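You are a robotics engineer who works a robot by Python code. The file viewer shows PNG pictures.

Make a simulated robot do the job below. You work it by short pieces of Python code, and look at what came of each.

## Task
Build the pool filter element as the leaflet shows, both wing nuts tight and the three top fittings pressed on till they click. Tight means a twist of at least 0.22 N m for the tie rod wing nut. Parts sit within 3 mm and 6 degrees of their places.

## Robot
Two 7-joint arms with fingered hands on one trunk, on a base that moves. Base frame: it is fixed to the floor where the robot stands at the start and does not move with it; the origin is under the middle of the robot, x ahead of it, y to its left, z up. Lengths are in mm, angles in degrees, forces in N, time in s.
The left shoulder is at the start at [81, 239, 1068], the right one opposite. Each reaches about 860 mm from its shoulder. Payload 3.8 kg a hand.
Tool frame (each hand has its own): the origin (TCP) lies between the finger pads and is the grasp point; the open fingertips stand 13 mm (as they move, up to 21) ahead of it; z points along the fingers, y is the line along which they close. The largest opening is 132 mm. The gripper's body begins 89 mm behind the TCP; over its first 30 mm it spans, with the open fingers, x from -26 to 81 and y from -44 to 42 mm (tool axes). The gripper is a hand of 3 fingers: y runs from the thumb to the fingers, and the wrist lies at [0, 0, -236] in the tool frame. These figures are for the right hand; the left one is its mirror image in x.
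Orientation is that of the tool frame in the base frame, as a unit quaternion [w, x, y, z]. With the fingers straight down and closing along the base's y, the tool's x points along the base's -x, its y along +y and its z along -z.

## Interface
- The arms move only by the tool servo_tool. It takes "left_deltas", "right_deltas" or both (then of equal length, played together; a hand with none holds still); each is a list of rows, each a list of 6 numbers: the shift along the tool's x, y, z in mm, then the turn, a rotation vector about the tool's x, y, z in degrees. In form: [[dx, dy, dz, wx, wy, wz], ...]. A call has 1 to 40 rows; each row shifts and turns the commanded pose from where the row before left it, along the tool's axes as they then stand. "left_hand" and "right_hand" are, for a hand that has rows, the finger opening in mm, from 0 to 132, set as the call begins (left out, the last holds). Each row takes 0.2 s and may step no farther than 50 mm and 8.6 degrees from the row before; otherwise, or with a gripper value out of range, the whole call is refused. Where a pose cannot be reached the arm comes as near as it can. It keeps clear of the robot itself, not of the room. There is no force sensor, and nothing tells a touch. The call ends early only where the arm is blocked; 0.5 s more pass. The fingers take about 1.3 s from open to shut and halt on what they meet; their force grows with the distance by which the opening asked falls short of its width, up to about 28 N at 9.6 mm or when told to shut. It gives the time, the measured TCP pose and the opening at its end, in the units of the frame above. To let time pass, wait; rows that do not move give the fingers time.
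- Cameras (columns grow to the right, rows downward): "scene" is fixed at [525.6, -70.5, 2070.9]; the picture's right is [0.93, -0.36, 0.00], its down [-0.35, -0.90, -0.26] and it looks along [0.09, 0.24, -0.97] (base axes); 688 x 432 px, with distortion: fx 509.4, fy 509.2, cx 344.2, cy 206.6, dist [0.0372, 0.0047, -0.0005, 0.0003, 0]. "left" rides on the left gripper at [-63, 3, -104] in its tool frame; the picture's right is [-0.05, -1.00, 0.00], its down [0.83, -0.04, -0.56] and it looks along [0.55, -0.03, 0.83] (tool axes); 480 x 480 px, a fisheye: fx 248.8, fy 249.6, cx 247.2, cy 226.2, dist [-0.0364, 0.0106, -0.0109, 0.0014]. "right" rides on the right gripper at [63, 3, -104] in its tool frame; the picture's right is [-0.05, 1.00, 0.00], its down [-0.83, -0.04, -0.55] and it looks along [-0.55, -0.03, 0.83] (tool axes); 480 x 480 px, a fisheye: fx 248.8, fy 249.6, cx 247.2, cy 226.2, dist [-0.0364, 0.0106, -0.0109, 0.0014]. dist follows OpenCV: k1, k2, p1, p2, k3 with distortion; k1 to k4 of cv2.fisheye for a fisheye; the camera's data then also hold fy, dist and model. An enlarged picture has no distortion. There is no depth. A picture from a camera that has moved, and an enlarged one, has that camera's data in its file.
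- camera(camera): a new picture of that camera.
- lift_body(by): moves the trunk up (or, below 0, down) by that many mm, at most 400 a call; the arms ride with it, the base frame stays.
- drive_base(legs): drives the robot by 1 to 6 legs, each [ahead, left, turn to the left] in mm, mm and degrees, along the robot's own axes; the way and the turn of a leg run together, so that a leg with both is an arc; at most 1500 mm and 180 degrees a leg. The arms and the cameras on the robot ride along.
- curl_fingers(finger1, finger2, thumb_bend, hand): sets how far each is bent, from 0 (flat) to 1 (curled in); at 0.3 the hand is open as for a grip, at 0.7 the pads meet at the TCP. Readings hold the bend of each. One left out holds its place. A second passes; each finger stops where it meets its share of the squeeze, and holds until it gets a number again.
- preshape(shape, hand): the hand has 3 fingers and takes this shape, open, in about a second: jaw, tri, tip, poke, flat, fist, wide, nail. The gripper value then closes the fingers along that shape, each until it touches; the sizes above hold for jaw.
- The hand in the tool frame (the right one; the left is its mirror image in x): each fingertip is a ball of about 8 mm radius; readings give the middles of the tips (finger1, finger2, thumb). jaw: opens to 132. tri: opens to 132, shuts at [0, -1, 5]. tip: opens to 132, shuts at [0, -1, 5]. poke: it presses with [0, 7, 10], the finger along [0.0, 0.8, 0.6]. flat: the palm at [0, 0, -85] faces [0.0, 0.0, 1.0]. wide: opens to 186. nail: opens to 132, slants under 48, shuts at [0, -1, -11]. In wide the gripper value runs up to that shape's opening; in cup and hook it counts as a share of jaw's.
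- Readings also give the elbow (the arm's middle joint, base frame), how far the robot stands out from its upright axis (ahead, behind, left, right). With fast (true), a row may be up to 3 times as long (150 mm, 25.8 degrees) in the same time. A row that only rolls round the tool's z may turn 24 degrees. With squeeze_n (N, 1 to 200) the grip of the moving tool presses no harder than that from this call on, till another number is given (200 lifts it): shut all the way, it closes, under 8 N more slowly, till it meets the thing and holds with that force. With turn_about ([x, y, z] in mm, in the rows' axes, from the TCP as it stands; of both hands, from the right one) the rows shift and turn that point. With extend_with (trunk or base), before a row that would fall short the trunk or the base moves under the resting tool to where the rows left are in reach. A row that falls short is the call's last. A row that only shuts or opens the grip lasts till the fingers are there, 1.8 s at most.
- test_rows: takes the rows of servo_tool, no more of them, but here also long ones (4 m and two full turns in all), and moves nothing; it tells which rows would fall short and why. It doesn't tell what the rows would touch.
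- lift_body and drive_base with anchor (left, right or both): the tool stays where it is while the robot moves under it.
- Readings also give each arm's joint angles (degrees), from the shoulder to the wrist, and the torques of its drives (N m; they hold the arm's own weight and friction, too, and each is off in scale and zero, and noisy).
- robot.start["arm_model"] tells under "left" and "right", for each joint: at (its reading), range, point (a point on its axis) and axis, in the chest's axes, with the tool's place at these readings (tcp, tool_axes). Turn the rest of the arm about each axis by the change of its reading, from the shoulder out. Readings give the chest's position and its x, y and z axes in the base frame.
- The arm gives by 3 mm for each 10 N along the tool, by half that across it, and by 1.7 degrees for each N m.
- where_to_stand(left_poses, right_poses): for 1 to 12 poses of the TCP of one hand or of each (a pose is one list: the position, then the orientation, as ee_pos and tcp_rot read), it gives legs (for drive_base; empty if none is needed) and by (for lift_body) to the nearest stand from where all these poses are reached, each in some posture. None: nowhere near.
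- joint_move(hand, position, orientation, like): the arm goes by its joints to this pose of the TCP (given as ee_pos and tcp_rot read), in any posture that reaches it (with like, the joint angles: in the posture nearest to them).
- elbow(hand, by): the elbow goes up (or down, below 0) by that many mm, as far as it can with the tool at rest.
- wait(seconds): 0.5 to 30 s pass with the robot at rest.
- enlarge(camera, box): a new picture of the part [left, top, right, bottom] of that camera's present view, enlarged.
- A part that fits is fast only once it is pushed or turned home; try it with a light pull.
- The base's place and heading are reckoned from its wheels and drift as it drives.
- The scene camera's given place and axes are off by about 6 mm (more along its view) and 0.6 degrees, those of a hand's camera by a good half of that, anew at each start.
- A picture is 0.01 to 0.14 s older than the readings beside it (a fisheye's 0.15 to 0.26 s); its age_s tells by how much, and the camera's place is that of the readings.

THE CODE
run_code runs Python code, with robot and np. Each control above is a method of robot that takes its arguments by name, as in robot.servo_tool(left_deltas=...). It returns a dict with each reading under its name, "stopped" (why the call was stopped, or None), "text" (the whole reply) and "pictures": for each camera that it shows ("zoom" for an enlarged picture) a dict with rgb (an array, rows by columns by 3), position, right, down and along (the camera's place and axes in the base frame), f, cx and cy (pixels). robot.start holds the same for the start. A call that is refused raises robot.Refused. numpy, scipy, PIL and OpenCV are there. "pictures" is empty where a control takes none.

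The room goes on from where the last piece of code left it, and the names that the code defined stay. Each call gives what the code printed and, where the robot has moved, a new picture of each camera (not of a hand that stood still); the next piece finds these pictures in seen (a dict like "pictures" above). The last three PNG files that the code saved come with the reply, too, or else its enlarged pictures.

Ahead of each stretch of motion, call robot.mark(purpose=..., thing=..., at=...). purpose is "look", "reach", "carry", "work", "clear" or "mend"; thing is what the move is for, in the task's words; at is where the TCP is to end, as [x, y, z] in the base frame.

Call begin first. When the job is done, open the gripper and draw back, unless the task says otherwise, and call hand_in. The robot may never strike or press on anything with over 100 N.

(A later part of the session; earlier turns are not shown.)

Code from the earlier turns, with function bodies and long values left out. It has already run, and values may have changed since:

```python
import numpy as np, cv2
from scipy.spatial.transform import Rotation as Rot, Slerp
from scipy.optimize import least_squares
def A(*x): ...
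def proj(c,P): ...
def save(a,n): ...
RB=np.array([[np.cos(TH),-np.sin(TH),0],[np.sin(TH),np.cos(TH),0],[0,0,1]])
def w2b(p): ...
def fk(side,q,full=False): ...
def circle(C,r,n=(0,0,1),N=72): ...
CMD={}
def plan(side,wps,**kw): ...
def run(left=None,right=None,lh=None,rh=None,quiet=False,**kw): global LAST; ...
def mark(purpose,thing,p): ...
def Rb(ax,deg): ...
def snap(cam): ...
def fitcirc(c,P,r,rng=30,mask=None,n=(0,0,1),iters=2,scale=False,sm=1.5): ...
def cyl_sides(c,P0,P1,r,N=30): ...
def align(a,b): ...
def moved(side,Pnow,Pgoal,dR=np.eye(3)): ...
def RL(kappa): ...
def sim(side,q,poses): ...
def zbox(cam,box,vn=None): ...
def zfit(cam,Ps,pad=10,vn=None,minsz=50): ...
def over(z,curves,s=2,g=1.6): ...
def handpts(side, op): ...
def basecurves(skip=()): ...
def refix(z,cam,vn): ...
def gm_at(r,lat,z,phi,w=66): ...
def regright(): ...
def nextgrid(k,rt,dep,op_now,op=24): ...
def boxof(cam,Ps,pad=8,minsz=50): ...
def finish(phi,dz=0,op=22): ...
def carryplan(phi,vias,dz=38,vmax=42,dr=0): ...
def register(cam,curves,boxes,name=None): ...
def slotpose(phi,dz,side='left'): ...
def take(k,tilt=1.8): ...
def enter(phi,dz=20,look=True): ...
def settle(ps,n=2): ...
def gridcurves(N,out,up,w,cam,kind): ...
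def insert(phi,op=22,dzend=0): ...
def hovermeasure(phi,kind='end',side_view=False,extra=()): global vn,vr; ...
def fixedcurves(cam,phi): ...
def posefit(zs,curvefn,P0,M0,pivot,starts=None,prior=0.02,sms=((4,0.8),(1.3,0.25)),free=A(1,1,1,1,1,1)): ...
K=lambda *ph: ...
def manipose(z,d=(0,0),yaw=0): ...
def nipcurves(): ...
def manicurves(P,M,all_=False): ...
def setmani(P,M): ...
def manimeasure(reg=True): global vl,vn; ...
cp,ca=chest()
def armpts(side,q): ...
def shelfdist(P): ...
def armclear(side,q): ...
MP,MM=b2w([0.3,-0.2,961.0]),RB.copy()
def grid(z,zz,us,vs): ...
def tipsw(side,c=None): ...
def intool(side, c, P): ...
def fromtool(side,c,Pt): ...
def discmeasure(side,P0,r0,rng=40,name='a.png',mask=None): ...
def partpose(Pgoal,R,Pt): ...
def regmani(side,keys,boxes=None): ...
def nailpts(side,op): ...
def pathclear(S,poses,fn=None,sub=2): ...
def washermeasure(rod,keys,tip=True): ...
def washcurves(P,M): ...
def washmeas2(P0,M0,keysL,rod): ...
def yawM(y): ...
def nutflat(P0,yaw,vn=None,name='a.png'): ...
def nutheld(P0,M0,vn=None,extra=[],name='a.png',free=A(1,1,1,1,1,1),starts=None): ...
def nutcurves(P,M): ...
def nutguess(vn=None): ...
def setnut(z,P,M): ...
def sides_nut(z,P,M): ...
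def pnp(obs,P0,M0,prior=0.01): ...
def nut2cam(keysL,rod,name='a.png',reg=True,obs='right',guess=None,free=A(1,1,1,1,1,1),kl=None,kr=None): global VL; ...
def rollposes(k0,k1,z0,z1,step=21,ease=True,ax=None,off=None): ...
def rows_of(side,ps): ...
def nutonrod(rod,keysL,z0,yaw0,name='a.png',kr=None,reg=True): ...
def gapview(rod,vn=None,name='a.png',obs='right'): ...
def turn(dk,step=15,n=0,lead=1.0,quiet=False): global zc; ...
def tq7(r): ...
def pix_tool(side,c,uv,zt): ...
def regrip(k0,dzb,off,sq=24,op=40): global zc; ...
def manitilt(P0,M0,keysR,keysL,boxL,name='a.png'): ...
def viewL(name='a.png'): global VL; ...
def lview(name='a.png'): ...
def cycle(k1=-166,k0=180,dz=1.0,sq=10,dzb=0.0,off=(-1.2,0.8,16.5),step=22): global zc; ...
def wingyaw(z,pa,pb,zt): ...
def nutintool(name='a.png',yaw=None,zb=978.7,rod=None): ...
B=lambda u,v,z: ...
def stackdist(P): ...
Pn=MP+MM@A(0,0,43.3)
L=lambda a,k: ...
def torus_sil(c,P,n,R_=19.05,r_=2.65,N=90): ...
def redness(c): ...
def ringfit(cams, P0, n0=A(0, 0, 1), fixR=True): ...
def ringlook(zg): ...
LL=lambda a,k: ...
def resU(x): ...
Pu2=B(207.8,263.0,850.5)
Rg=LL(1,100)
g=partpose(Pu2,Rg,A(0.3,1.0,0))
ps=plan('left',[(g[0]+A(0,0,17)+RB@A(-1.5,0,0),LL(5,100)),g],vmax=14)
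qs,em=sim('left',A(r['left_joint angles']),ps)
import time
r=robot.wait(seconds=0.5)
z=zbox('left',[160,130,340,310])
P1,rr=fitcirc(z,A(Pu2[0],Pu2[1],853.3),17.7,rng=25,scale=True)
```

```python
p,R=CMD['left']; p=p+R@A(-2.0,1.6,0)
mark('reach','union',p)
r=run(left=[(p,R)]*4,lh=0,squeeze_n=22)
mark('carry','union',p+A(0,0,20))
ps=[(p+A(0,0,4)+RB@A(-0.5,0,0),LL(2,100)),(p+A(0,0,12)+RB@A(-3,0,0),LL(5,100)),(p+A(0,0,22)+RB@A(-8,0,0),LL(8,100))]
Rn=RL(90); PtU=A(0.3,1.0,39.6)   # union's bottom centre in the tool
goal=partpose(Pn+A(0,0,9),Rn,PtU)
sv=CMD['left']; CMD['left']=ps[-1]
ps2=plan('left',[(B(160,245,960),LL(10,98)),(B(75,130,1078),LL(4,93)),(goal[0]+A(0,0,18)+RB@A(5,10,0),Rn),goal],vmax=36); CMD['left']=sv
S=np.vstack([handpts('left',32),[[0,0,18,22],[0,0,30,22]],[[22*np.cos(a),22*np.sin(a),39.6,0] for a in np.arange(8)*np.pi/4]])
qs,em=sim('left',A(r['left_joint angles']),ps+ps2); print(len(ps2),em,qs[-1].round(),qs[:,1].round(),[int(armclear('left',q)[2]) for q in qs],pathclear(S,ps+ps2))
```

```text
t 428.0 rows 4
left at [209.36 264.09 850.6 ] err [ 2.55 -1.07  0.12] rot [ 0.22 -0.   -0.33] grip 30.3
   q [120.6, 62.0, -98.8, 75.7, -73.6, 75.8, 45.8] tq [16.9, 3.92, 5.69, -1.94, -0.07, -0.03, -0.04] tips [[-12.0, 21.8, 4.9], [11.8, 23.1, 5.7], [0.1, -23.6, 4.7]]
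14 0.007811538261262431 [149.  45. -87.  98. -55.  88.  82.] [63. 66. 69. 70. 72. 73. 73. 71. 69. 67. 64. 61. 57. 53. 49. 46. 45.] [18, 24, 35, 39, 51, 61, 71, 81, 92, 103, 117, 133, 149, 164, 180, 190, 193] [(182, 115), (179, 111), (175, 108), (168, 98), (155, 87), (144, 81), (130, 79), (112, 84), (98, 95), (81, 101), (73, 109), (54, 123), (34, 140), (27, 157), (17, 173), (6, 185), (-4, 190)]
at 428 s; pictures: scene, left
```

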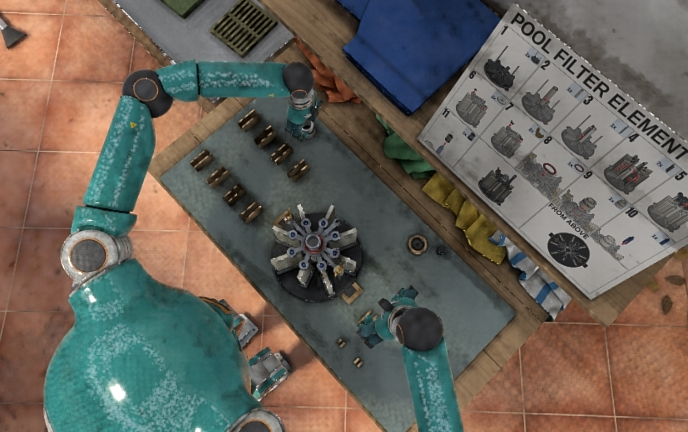

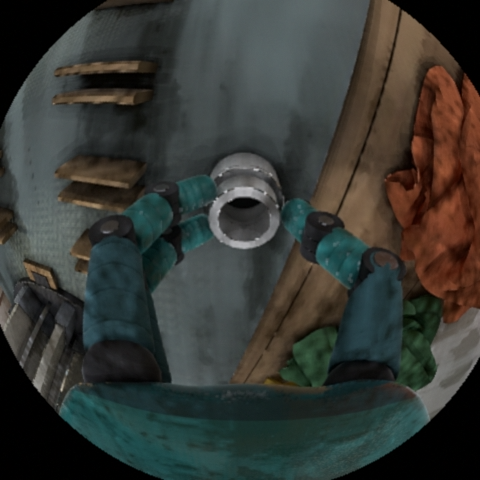

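```python
mark('carry','union',goal[0])
r=run(left=settle(ps+ps2,3))
def unioncurves(P,M,cam=None):
    up=M[:,2]; C={}
    C['b']=circle(P,21.7,up,60); C['s']=circle(P+up*27.2,21.7,up,60); C['tb']=circle(P+up*27.2,17.7,up,60)
    C['to']=circle(P+up*42.7,17.7,up,60); C['ti']=circle(P+up*42.7,13.05,up,60); return C
vnL,zsL=regmani('left',K(22.5,67.5,112.5,157.5))
vnR,zsR=regmani('right',K(-22.5,-157.5,22.5,157.5)+[('no',0),('ni',0)])
z=zbox('left',[180,130,310,260],vn=vnL); zr=zfit('right',[circle(Pn+A(0,0,-10),30),circle(Pn+A(0,0,55),30)],pad=2,vn=vnR)
PU=fromtool('left',z,PtU); MU=np.eye(3)
cs=list(manicurves(MP,MM).values())
save(np.hstack([over(c,cs+[(C,(255,0,255)) for C in unioncurves(PU,MU).values()],2,1.3) for c in (z,zr)]),'a.png')
```

```text
t 432.3 rows 20
left at [   1.97    1.12 1053.9 ] err [0.67 1.02 1.  ] rot [-0.06  0.1  -0.25] grip 27.1
   q [150.5, 45.4, -87.8, 97.6, -54.3, 88.1, 81.6] tq [13.6, 3.7, 5.39, -3.33, -0.09, -0.06, -0.01] tips [[-11.7, 21.1, 6.0], [11.8, 22.3, 5.5], [-0.8, -21.7, 2.6]]
vn [ 0.86 -0.89 -0.13 -0.01  0.01  0.01] shift [ 0.82  0.86 -0.39] -21.671972140340674 -13.6450797115107
vn [ 0.45 -0.44 -1.3   0.07  0.06 -0.02] shift [-0.5  -1.24  0.54] -72.27858498738433 -55.284587048368444
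at 432 s; pictures: scene, left, a.png
```

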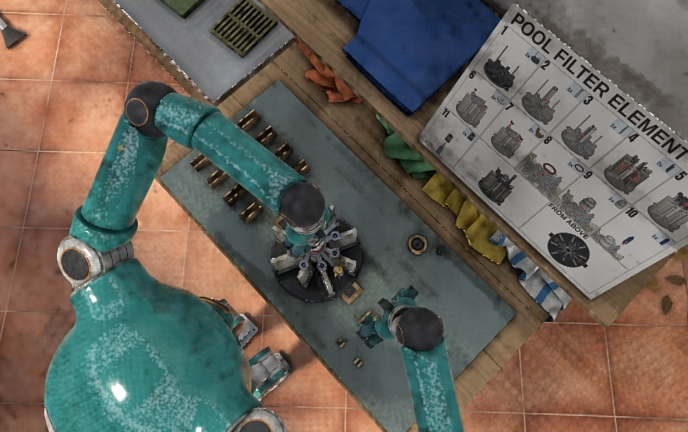

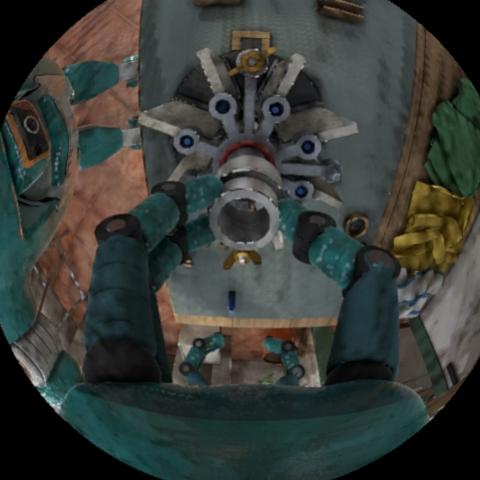

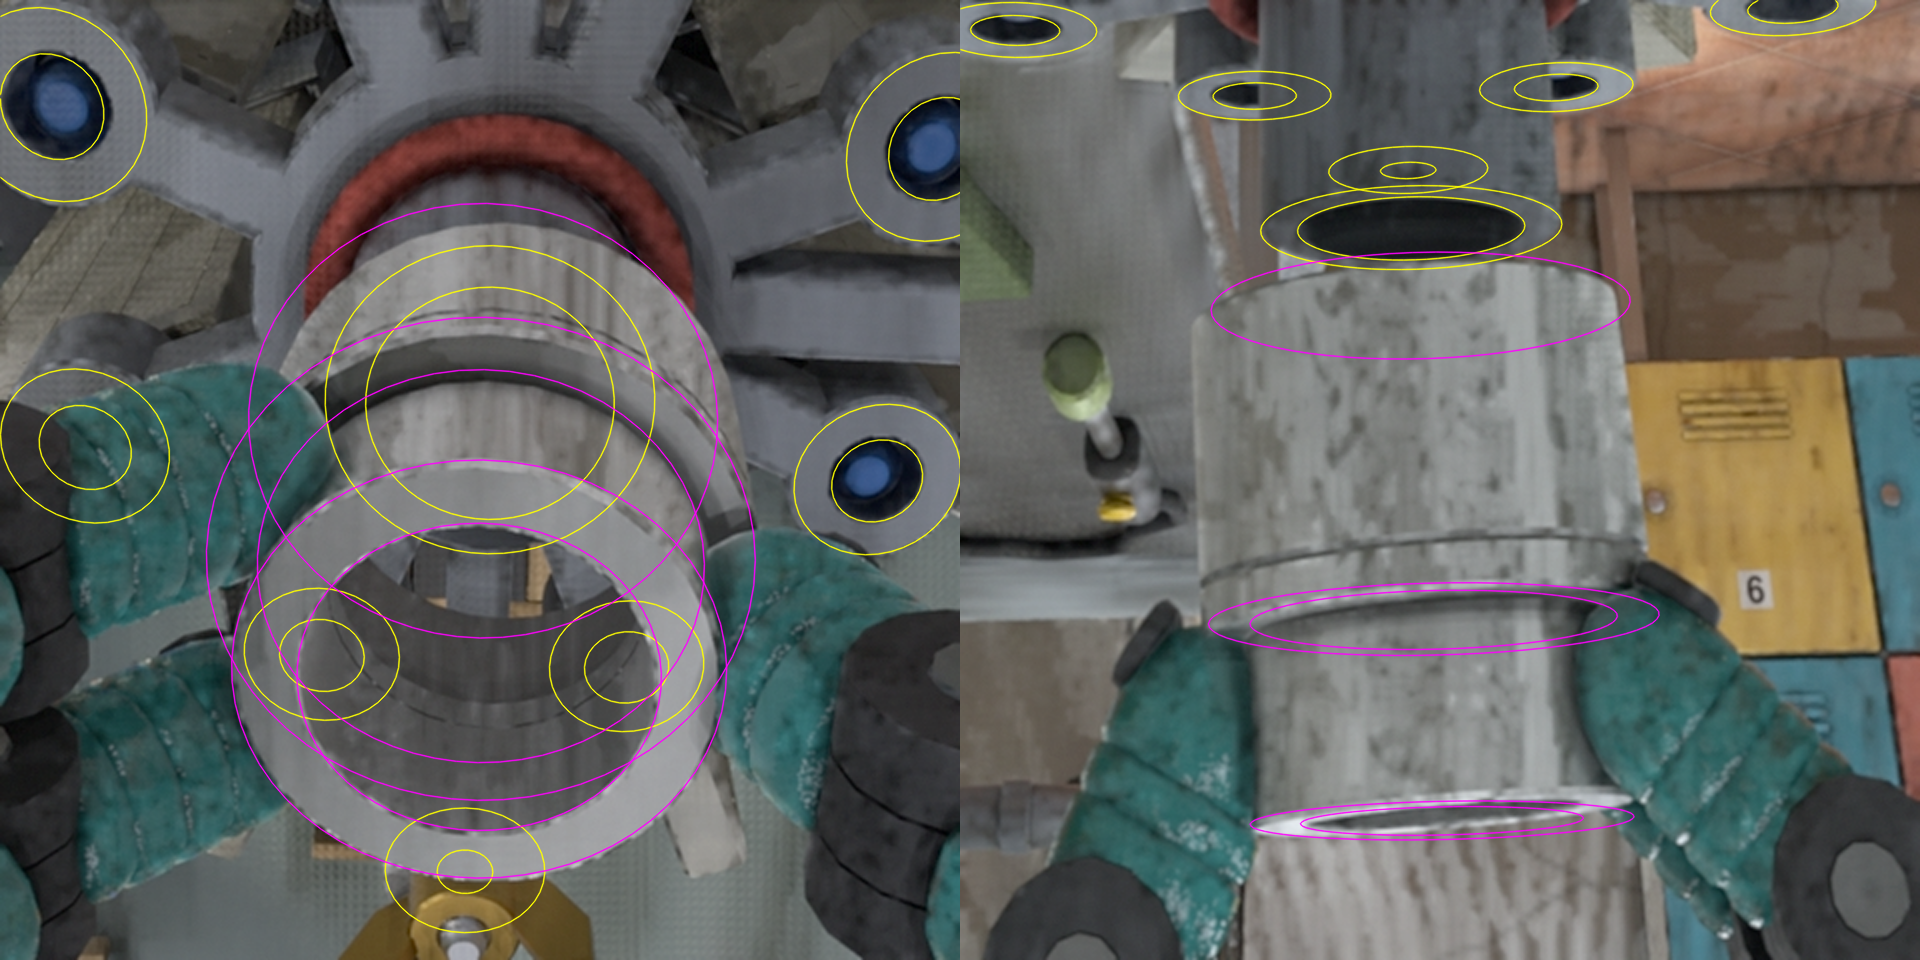

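```python
def ptsfit(obs,curvefn,P0,M0,prior=0.02,sc=2,verbose=True):
    # obs: list of (cam,key,[pixels]); curvefn(P,M,cam)->dict of 3D polylines
    def un(x): return P0+RB@x[:3], Rot.from_rotvec(RB@np.radians(A(x[3],x[4],0))).as_matrix()@M0
    def res(x):
        P,M=un(x); out=[]
        for c,k,pts in obs:
            uv=proj(c,curvefn(P,M,c)[k])*sc; a=uv[:-1]; d=uv[1:]-a
            for q in pts:
                t=np.clip(((A(q)-a)*d).sum(1)/((d*d).sum(1)+1e-9),0,1); e=a+t[:,None]*d-A(q); i=np.argmin((e*e).sum(1))
                out.append((d[i,0]*e[i,1]-d[i,1]*e[i,0])/(np.linalg.norm(d[i])+1e-9))
        return np.r_[out,prior*x]
    s=least_squares(res,np.zeros(5),loss='soft_l1',f_scale=2.0,diff_step=None,x_scale=1.0)
    if verbose: print('res',np.round(s.fun[:-5],0).astype(int))
    return un(s.x)
def unioncurves(P,M,cam=None):
    up=M[:,2]; C={}
    C['b']=circle(P,21.7,up,90); C['s']=circle(P+up*27.2,21.7,up,90); C['tb']=circle(P+up*27.2,17.7,up,90); C['m']=circle(P+up*23.1,21.7,up,90)
    C['to']=circle(P+up*42.7,17.7,up,90); C['ti']=circle(P+up*42.7,13.05,up,90)
    if cam is not None:
        C['s0'],C['s1']=cyl_sides(cam,P,P+up*27.2,21.7)
    return C
obs=[(z,'b',[(490,224),(420,234),(340,283),(290,355),(570,232),(650,275),(700,325)]),
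(z,'s',[(485,334),(400,349),(335,385),(600,362),(680,425)]),(z,'tb',[(485,382),(400,398),(590,410),(660,475)]),
(z,'to',[(480,461),(380,478),(290,535),(236,640),(470,880),(650,815),(722,670),(640,515)]),(z,'ti',[(478,526),(330,590),(300,680),(480,830),(657,680),(600,565)]),
(zr,'b',[(480,262),(280,293),(600,270)]),(zr,'m',[(460,541),(300,562),(620,537)]),(zr,'to',[(293,826),(670,797)])]
Cc=unioncurves(PU,MU,zr); kl,kr=('s0','s1') if proj(zr,Cc['s0'])[0,0]<proj(zr,Cc['s1'])[0,0] else ('s1','s0')
obs+=[(zr,kl,[(234,340),(237,560)]),(zr,kr,[(658,320),(685,540)])]
PU,MU=ptsfit(obs,unioncurves,PU,MU)
print('union',w2b(PU),RB.T@MU[:,2],'neck',w2b(Pn),'intool',intool('left',z,PU))
save(np.hstack([over(c,[(C,(255,0,255)) for C in unioncurves(PU,MU,c).values()],2,1.3) for c in (z,zr)]),'a.png')
```

```text
res [ -1  -3   0   3  -3  -2  -4   6   9  15  10  17   2   3   5  12  -2   0   1   2   9  14   3  -3  -1   0   4  10   3  -4   6   7   7   1   1   0  -8 -10   2
  -1   2   1]
union [   1.45   -1.89 1012.1 ] [-0.04  0.03  1.  ] neck [   0.3   -0.2 1004.3] intool [ 2.28 -0.78 39.32]
at 432 s; pictures: a.png
```

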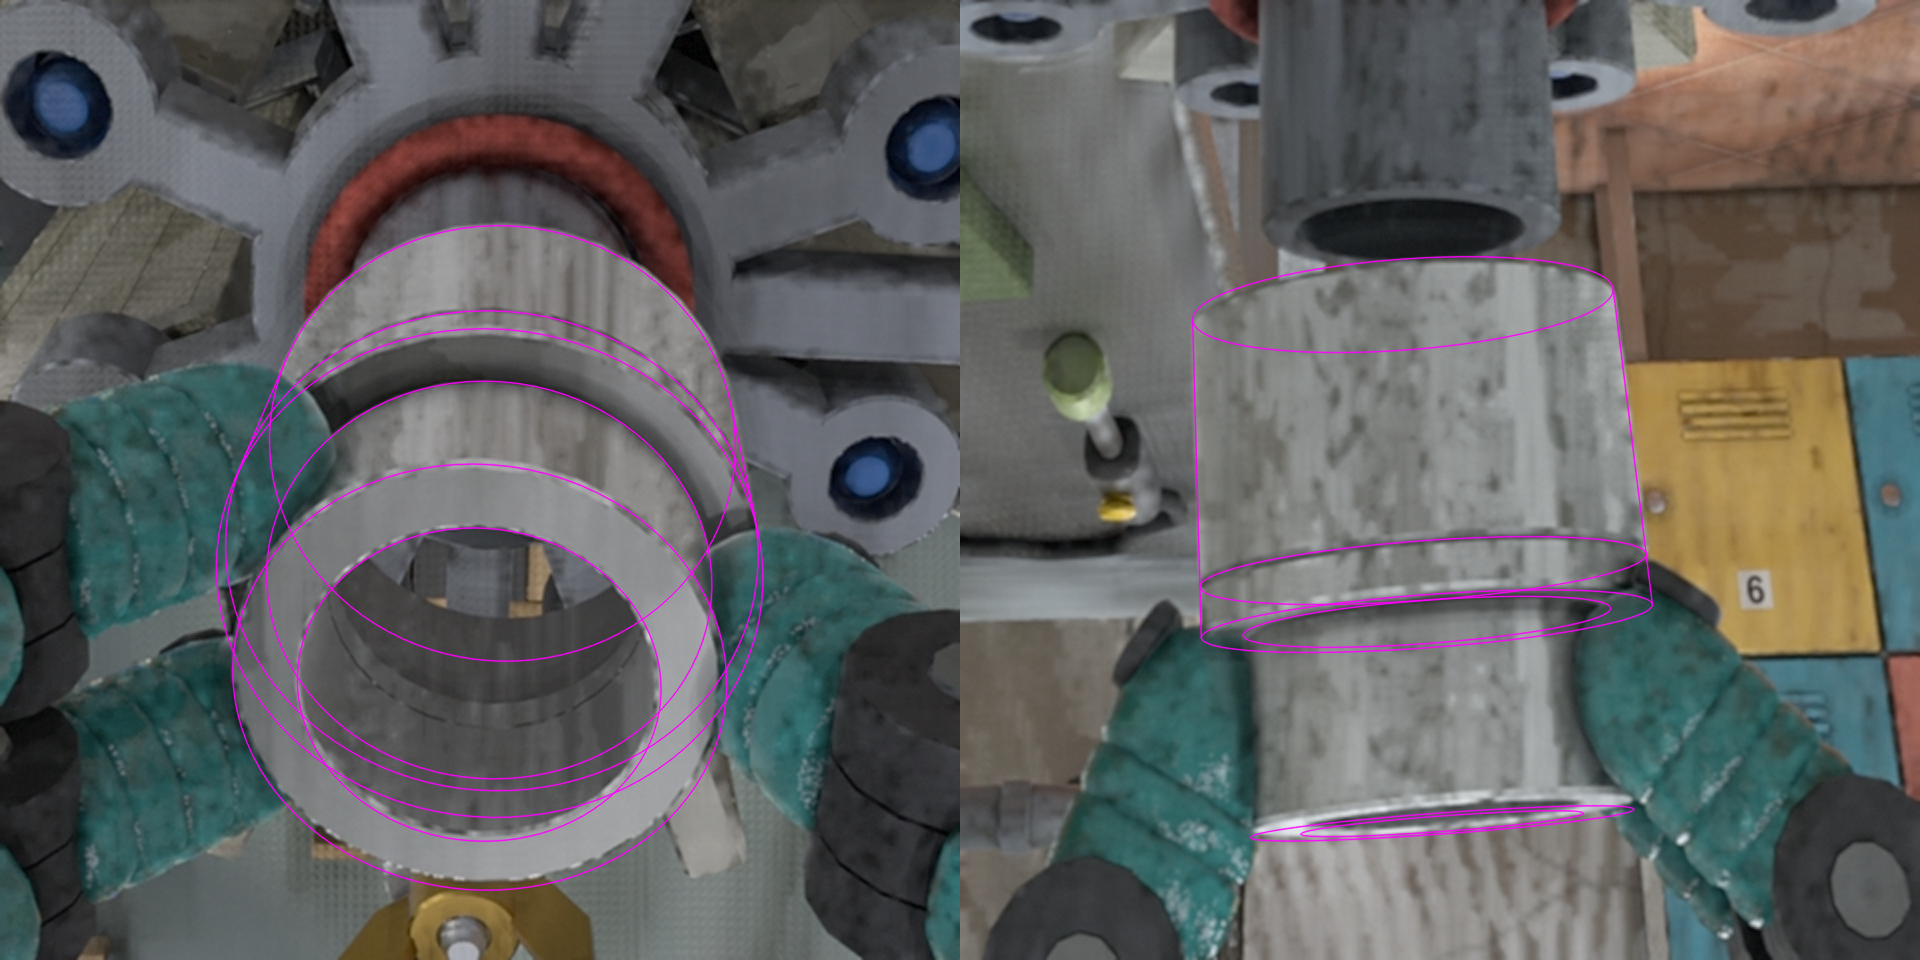

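```python
UD=dict(hs=26.0,hm=23.0,ht=41.5,rb=21.6,rt=17.6,ri=13.0)
def unioncurves(P,M,cam=None):
    up=M[:,2]; C={}; d=UD
    C['b']=circle(P,d['rb'],up,90); C['s']=circle(P+up*d['hs'],d['rb'],up,90); C['tb']=circle(P+up*d['hs'],d['rt'],up,90); C['m']=circle(P+up*d['hm'],d['rb'],up,90)
    C['to']=circle(P+up*d['ht'],d['rt'],up,90); C['ti']=circle(P+up*d['ht'],d['ri'],up,90)
    if cam is not None:
        C['s0'],C['s1']=cyl_sides(cam,P,P+up*d['hs'],d['rb'])
    return C
PU,MU=ptsfit(obs,unioncurves,PU,MU)
print('union',w2b(PU),RB.T@MU[:,2],'neck',w2b(Pn),'intool',intool('left',z,PU))
save(np.hstack([over(c,[(C,(255,0,255)) for C in unioncurves(PU,MU,c).values()],2,1.3) for c in (z,zr)]),'a.png')
```

```text
res [ 0 -3  0  3 -3 -1 -3  7 10 16 10 17  3  4  6 12 -4 -1  0  0  2  9  0 -5 -1  1  2  5  1 -5  2  2  3  0 -2 -2  1  1  1 -2  3  2]
union [   1.48   -1.52 1012.57] [-0.04  0.02  1.  ] neck [   0.3   -0.2 1004.3] intool [ 1.91 -0.8  38.84]
at 432 s; pictures: a.png
```

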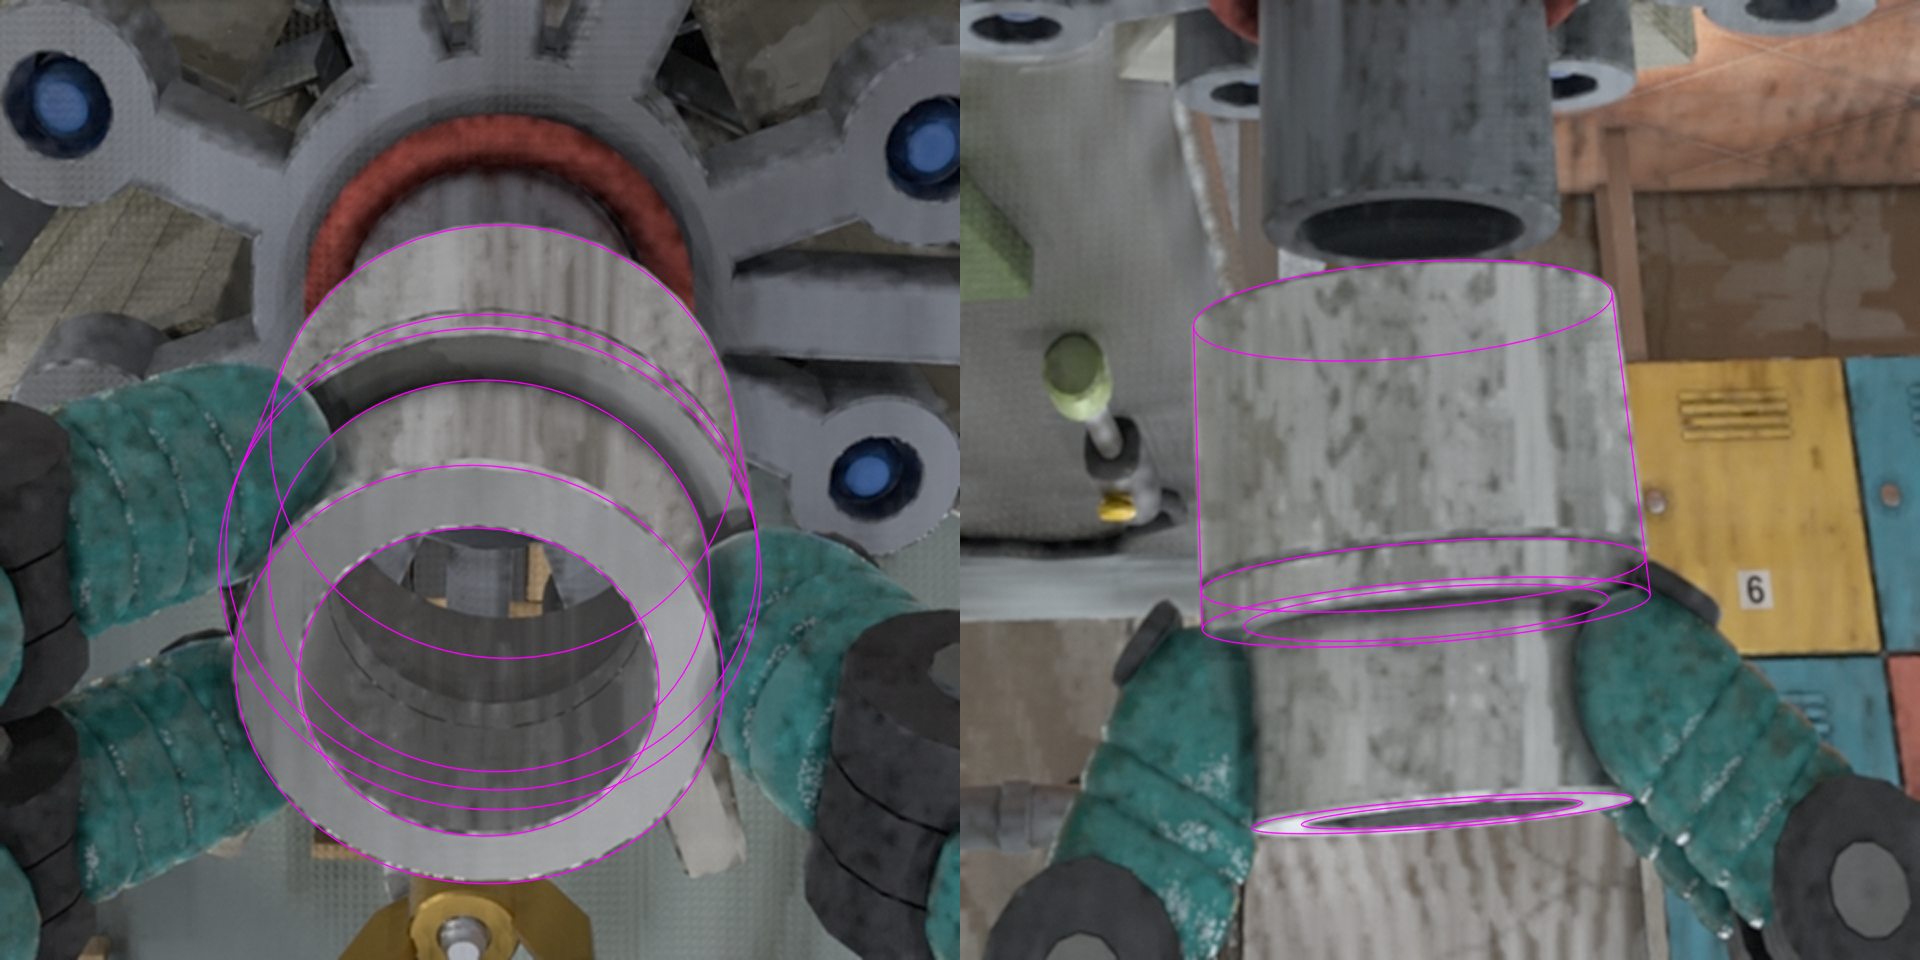

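```python
dR=align(MU[:,2],MM[:,2]); tgt=B(0.25,-0.2,0)
PU0=PU.copy(); pU,RU=moved('left',PU,tgt+A(0,0,1012.57),dR)
upose=lambda zb:(pU+A(0,0,zb-1012.57),RU)
ps=[upose(z_) for z_ in (1010.5,1008,1005.5,1003,1000.5)]
mark('carry','union',ps[-1][0])
r=run(left=settle(ps,2))
def ulook(zb,name='a.png'):
    global vnL
    vnL,zsL=regmani('left',K(22.5,67.5,112.5,157.5)); snap('right')
    z=zbox('left',[180,130,310,260],vn=vnL); zr=zfit('right',[circle(Pn+A(0,0,-28),30),circle(A(Pn[0],Pn[1],zb+44),30)],pad=2,vn=vnR)
    P=tgt+A(0,0,zb)
    save(np.hstack([over(c,[(C,(255,0,255)) for k,C in unioncurves(P,np.eye(3),c).items() if k in ('b','to','ti','s0','s1')],2,1.3) for c in (z,zr)]),name); return z,zr
z,zr=ulook(1000.5)
```

```text
t 433.8 rows 7
left at [   0.65    1.87 1039.9 ] err [-1.21  1.33 -0.92] rot [ 0.11 -0.26 -0.32] grip 25.7
   q [149.1, 44.1, -88.4, 96.3, -53.7, 88.9, 80.9] tq [13.9, 4.52, 5.4, -3.92, -0.29, -0.05, -0.05] tips [[-12.1, 19.4, 5.3], [12.0, 20.9, 5.0], [-0.2, -18.4, 3.2]]
vn [-0.55  0.04  0.25 -0.03 -0.03 -0.03] shift [-0.55 -0.2  -0.17] -20.52563222243691 -13.31955421949026
at 434 s; pictures: scene, left, a.png
```

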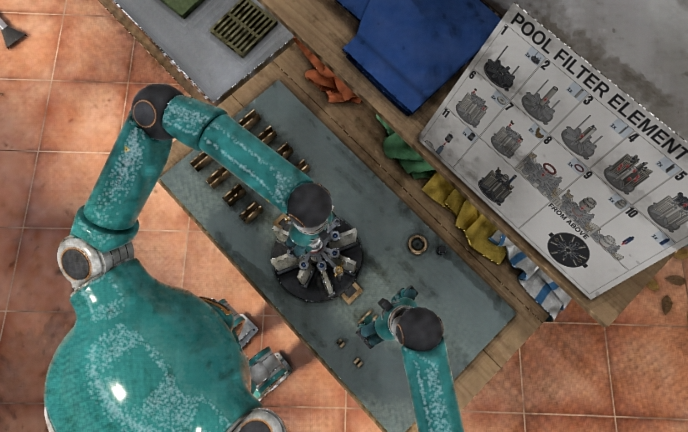

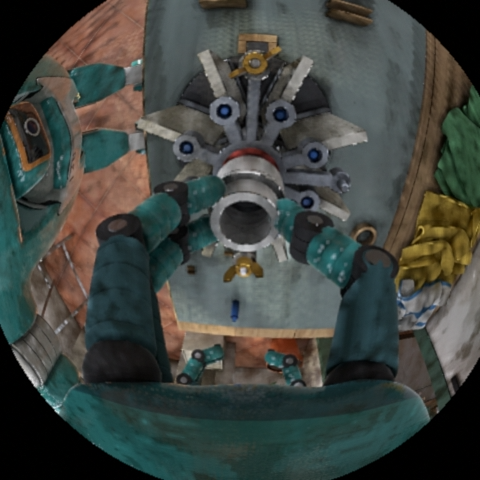

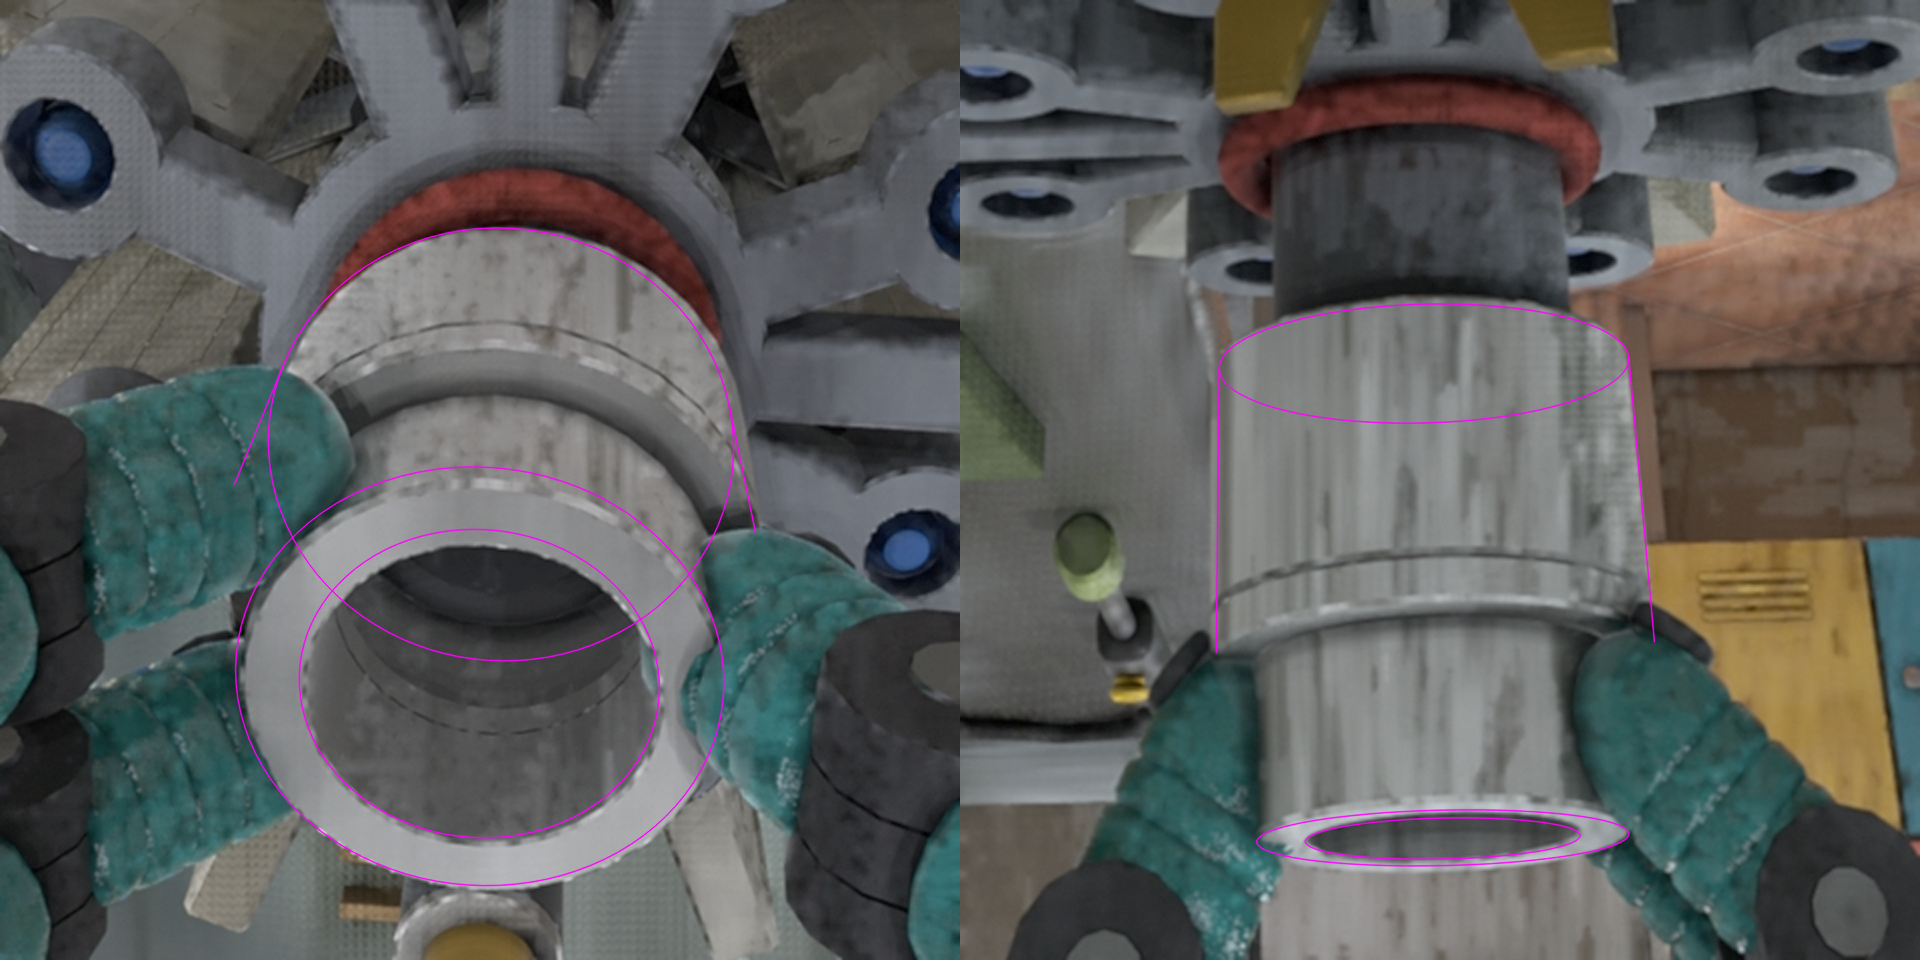

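```python
pU,RU=moved('left',tgt+A(0,0,1000.5),tgt+A(0,0,1012.57),Rb([1,0,0],-1.8))
ps=[upose(z_) for z_ in (998,994,990,986.5,984,982.5)]
mark('work','union',ps[-1][0])
r=run(left=settle(ps,2),lh=0,squeeze_n=14)
z,zr=ulook(982.5)
```

```text
t 435.5 rows 8
left at [   2.22    2.53 1022.3 ] err [ 0.35  0.72 -0.48] rot [ 0.35 -0.2  -0.13] grip 25.1
   q [147.9, 45.2, -89.6, 99.0, -54.7, 85.2, 81.1] tq [13.06, 3.7, 4.68, -3.84, -0.7, -0.17, -0.03] tips [[-12.1, 19.4, 5.3], [12.0, 20.9, 5.0], [0.5, -20.3, 3.8]]
vn [-1.43  0.08  0.44  0.04  0.01 -0.05] shift [-1.43 -0.38 -0.26] -18.336174399019427 -11.176604736548224
at 436 s; pictures: scene, left, a.png
```

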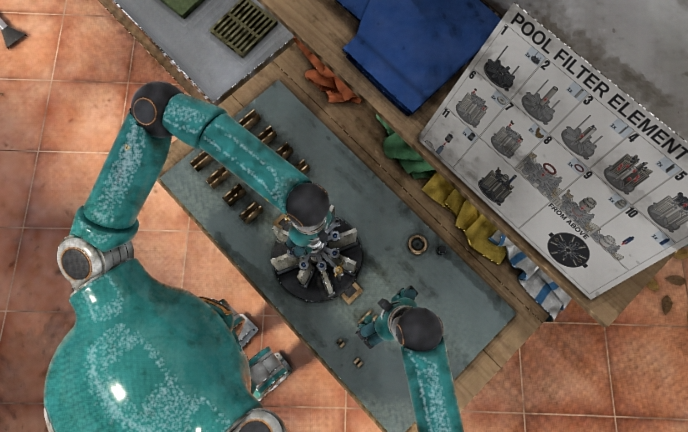

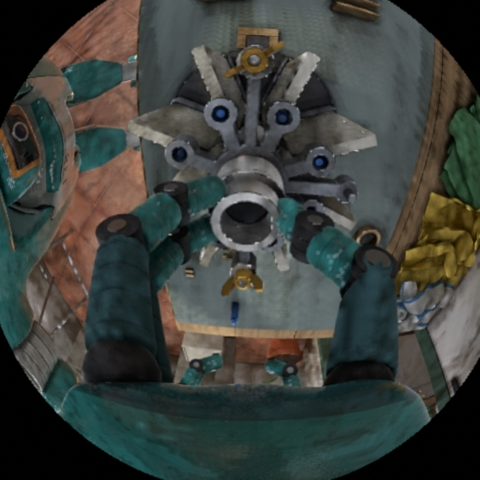

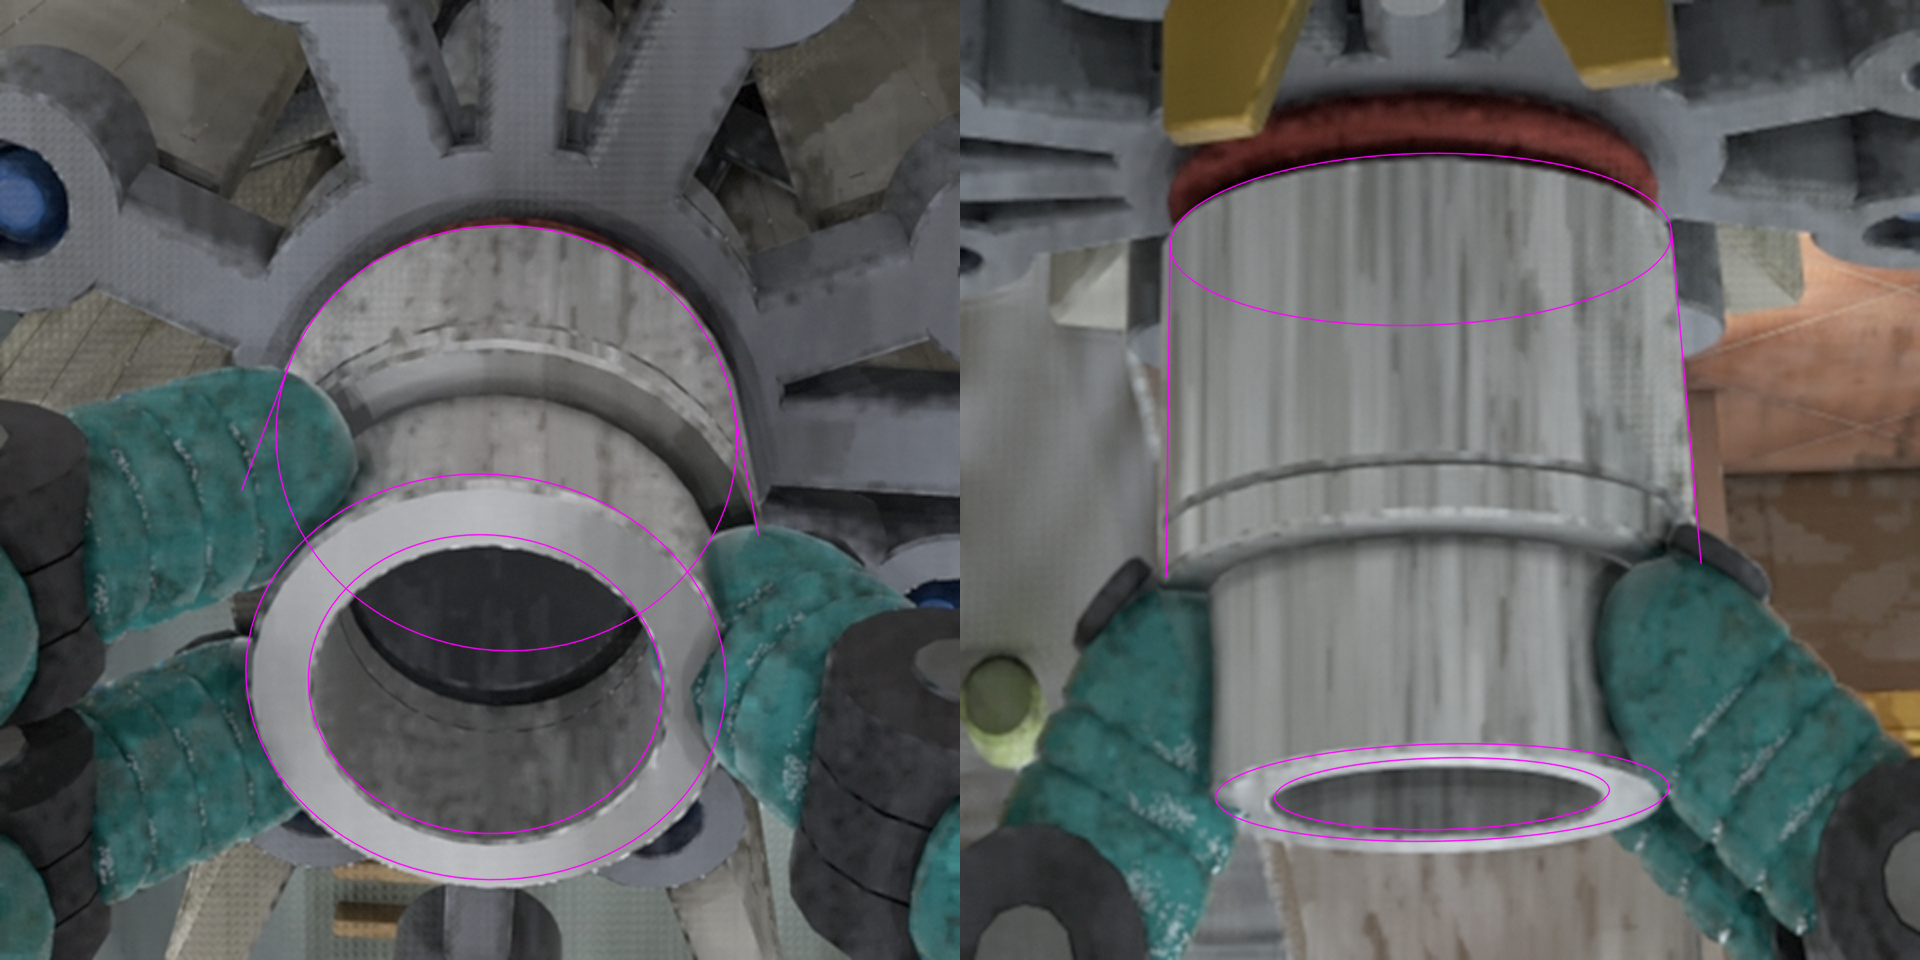

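```python
def force(side,r,r0):
    q=A(r[side+'_joint angles']); P,Rr,pts,axs=fk(side,q,True)
    J=A([np.cross(ca@a,(ca@(P-p))/1000) for p,a in zip(pts,axs)])
    dt=A(r[side+'_joint torques'])-A(r0[side+'_joint torques'])
    return RB.T@np.linalg.lstsq(J,dt,rcond=None)[0]
def ufit(z,zr,zb):
    P0=tgt+A(0,0,zb)
    f=lambda P,M:unioncurves(P,M)
    P,M=posefit([(zr,['to','ti'])],f,P0,np.eye(3),P0+A(0,0,41),starts=[A(0,0,d,0,0,0) for d in (-1,0,1)],free=A(1,0,1,1,1,0),prior=0.02)
    return w2b(P+M@A(0,0,41.5))-A(0,0,41.5),RB.T@M[:,2]
r0=r; print('before',ufit(z,zr,983))
ps=[upose(z_) for z_ in (981,979.5,978)]
mark('work','union',ps[-1][0])
r=run(left=settle(ps,2),lh=0,squeeze_n=18); print('F',force('left',r,r0))
z,zr=ulook(981.6); print(ufit(z,zr,982))
```

```text
[(-10.69, [0.57, 0.0, 0.14, 0.14, 0.44, 0.0]), (-10.69, [0.56, 0.0, 0.14, 0.14, 0.44, -0.0]), (-10.69, [0.57, 0.0, 0.14, 0.14, 0.42, -0.0])]
before (array([  0.78,  -0.42, 983.14]), array([ 0.01, -0.01,  1.  ]))
t 436.6 rows 5
left at [   1.32    1.92 1020.9 ] err [-0.55  0.11  2.62] rot [ 0.16  0.08 -0.28] grip 25.6
   q [147.6, 45.3, -89.5, 99.1, -54.6, 85.0, 81.0] tq [10.94, 2.84, 2.94, -2.67, -0.89, -0.42, -0.02] tips [[-12.1, 19.4, 5.3], [12.0, 20.9, 5.0], [-0.4, -20.0, 2.3]]
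F [ 0.19  0.11 -6.02]
vn [-0.42 -0.46 -0.12  0.02  0.   -0.03] shift [-0.45  0.42 -0.14] -19.209196444497234 -12.356101056447198
[(-11.13, [-0.67, 0.0, 1.2, -0.2, 0.02, 0.0]), (-11.13, [-0.67, 0.0, 1.2, -0.2, 0.02, 0.0]), (-11.13, [-0.67, 0.0, 1.2, -0.2, 0.01, -0.0])]
(array([ -0.37,   0.06, 983.2 ]), array([0., 0., 1.]))
at 437 s; pictures: scene, a.png
```

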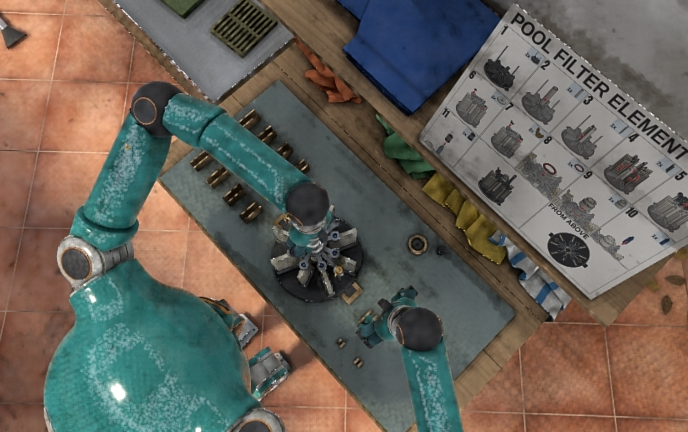

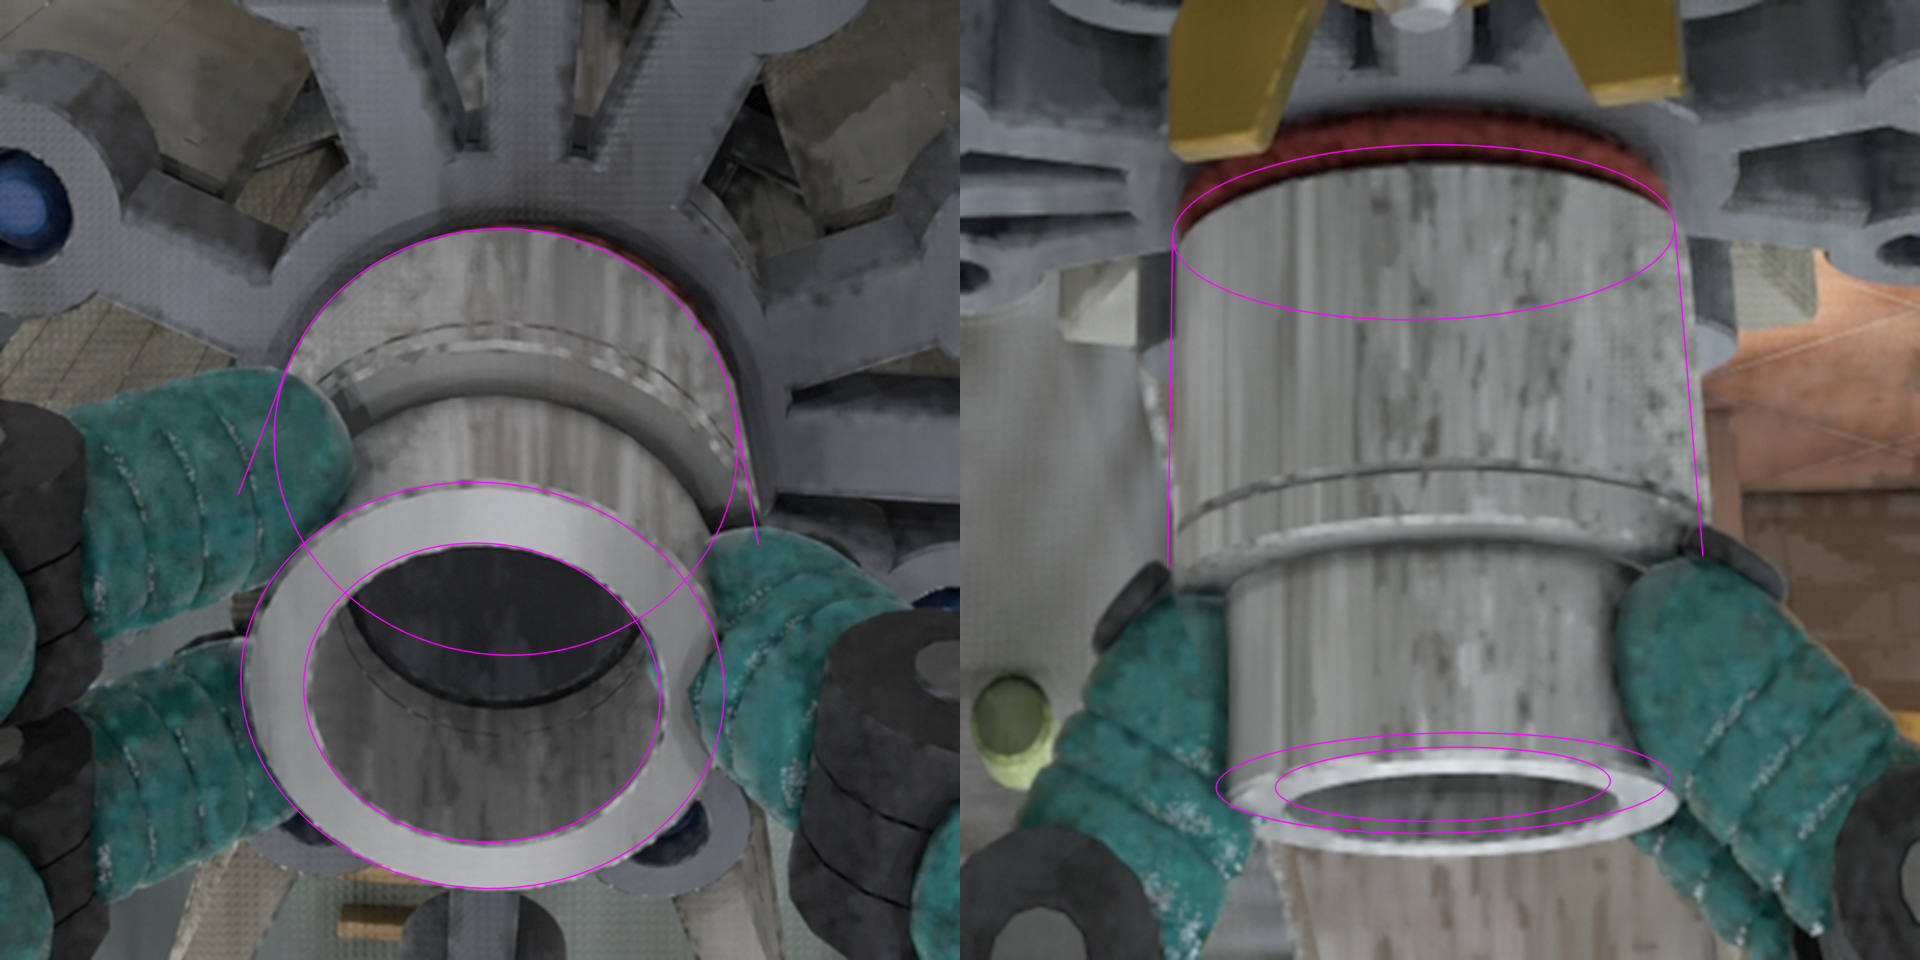

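```python
BOXU=[215,285,305,375]
def ufix():
    global vnR
    vnR,_=regmani('right',K(-22.5,-157.5,-67.5,-112.5))
    zr=zfit('right',[circle(Pn+A(0,0,-28),30),circle(A(Pn[0],Pn[1],1026),30)],pad=2,vn=vnR)
    return zr
zr1=ufix(); print(ufit(z,zr1,982))
ps=[upose(z_) for z_ in (976.5,975,973.5)]
mark('work','union',ps[-1][0])
r=run(left=settle(ps,2)); print('F',force('left',r,r0))
zr2=ufix(); print(ufit(z,zr2,982))
cv=lambda c:[(C,(255,0,255)) for k,C in unioncurves(tgt+A(0,0,981.6),np.eye(3),c).items() if k in ('b','to','ti','s0','s1')]+list(manicurves(MP,MM).values())[:16]
save(np.hstack([over(c,cv(c),2,1.3) for c in (zr1,zr2)]),'a.png')
```

```text
vn [-0.12 -1.06  0.23  0.06  0.02 -0.01] shift [ 0.08 -0.53 -0.95] -49.07925926138126 -22.107521812859712
[(-10.84, [0.09, -0.0, -0.08, -0.29, -0.03, 0.0]), (-10.84, [0.09, 0.0, -0.08, -0.3, -0.03, 0.0]), (-10.84, [0.09, 0.0, -0.08, -0.29, -0.03, 0.0])]
(array([  0.33,  -0.23, 981.92]), array([0., 0., 1.]))
t 437.9 rows 5
left at [   1.64    1.9  1020.6 ] err [-0.23  0.09  6.82] rot [ 0.06  0.02 -0.28] grip 26.5
   q [147.4, 45.4, -89.5, 99.0, -54.7, 85.0, 81.0] tq [7.93, -0.37, 1.38, -1.01, -0.62, -0.83, 0.04] tips [[-12.0, 19.7, 4.9], [12.0, 20.9, 5.0], [-0.1, -18.8, 3.6]]
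F [ -1.64  -3.39 -15.53]
vn [-0.19 -1.16  0.26  0.07  0.07  0.04] shift [ 0.15 -0.58 -1.04] -48.233317259426535 -22.24239953005431
[(-11.14, [0.11, 0.0, -0.07, -0.22, -0.07, 0.0]), (-11.14, [0.11, 0.0, -0.06, -0.22, -0.06, 0.0]), (-11.14, [0.12, 0.0, -0.06, -0.22, -0.07, 0.0])]
(array([  0.35,  -0.24, 981.93]), array([0., 0., 1.]))
at 438 s; pictures: scene, a.png
```

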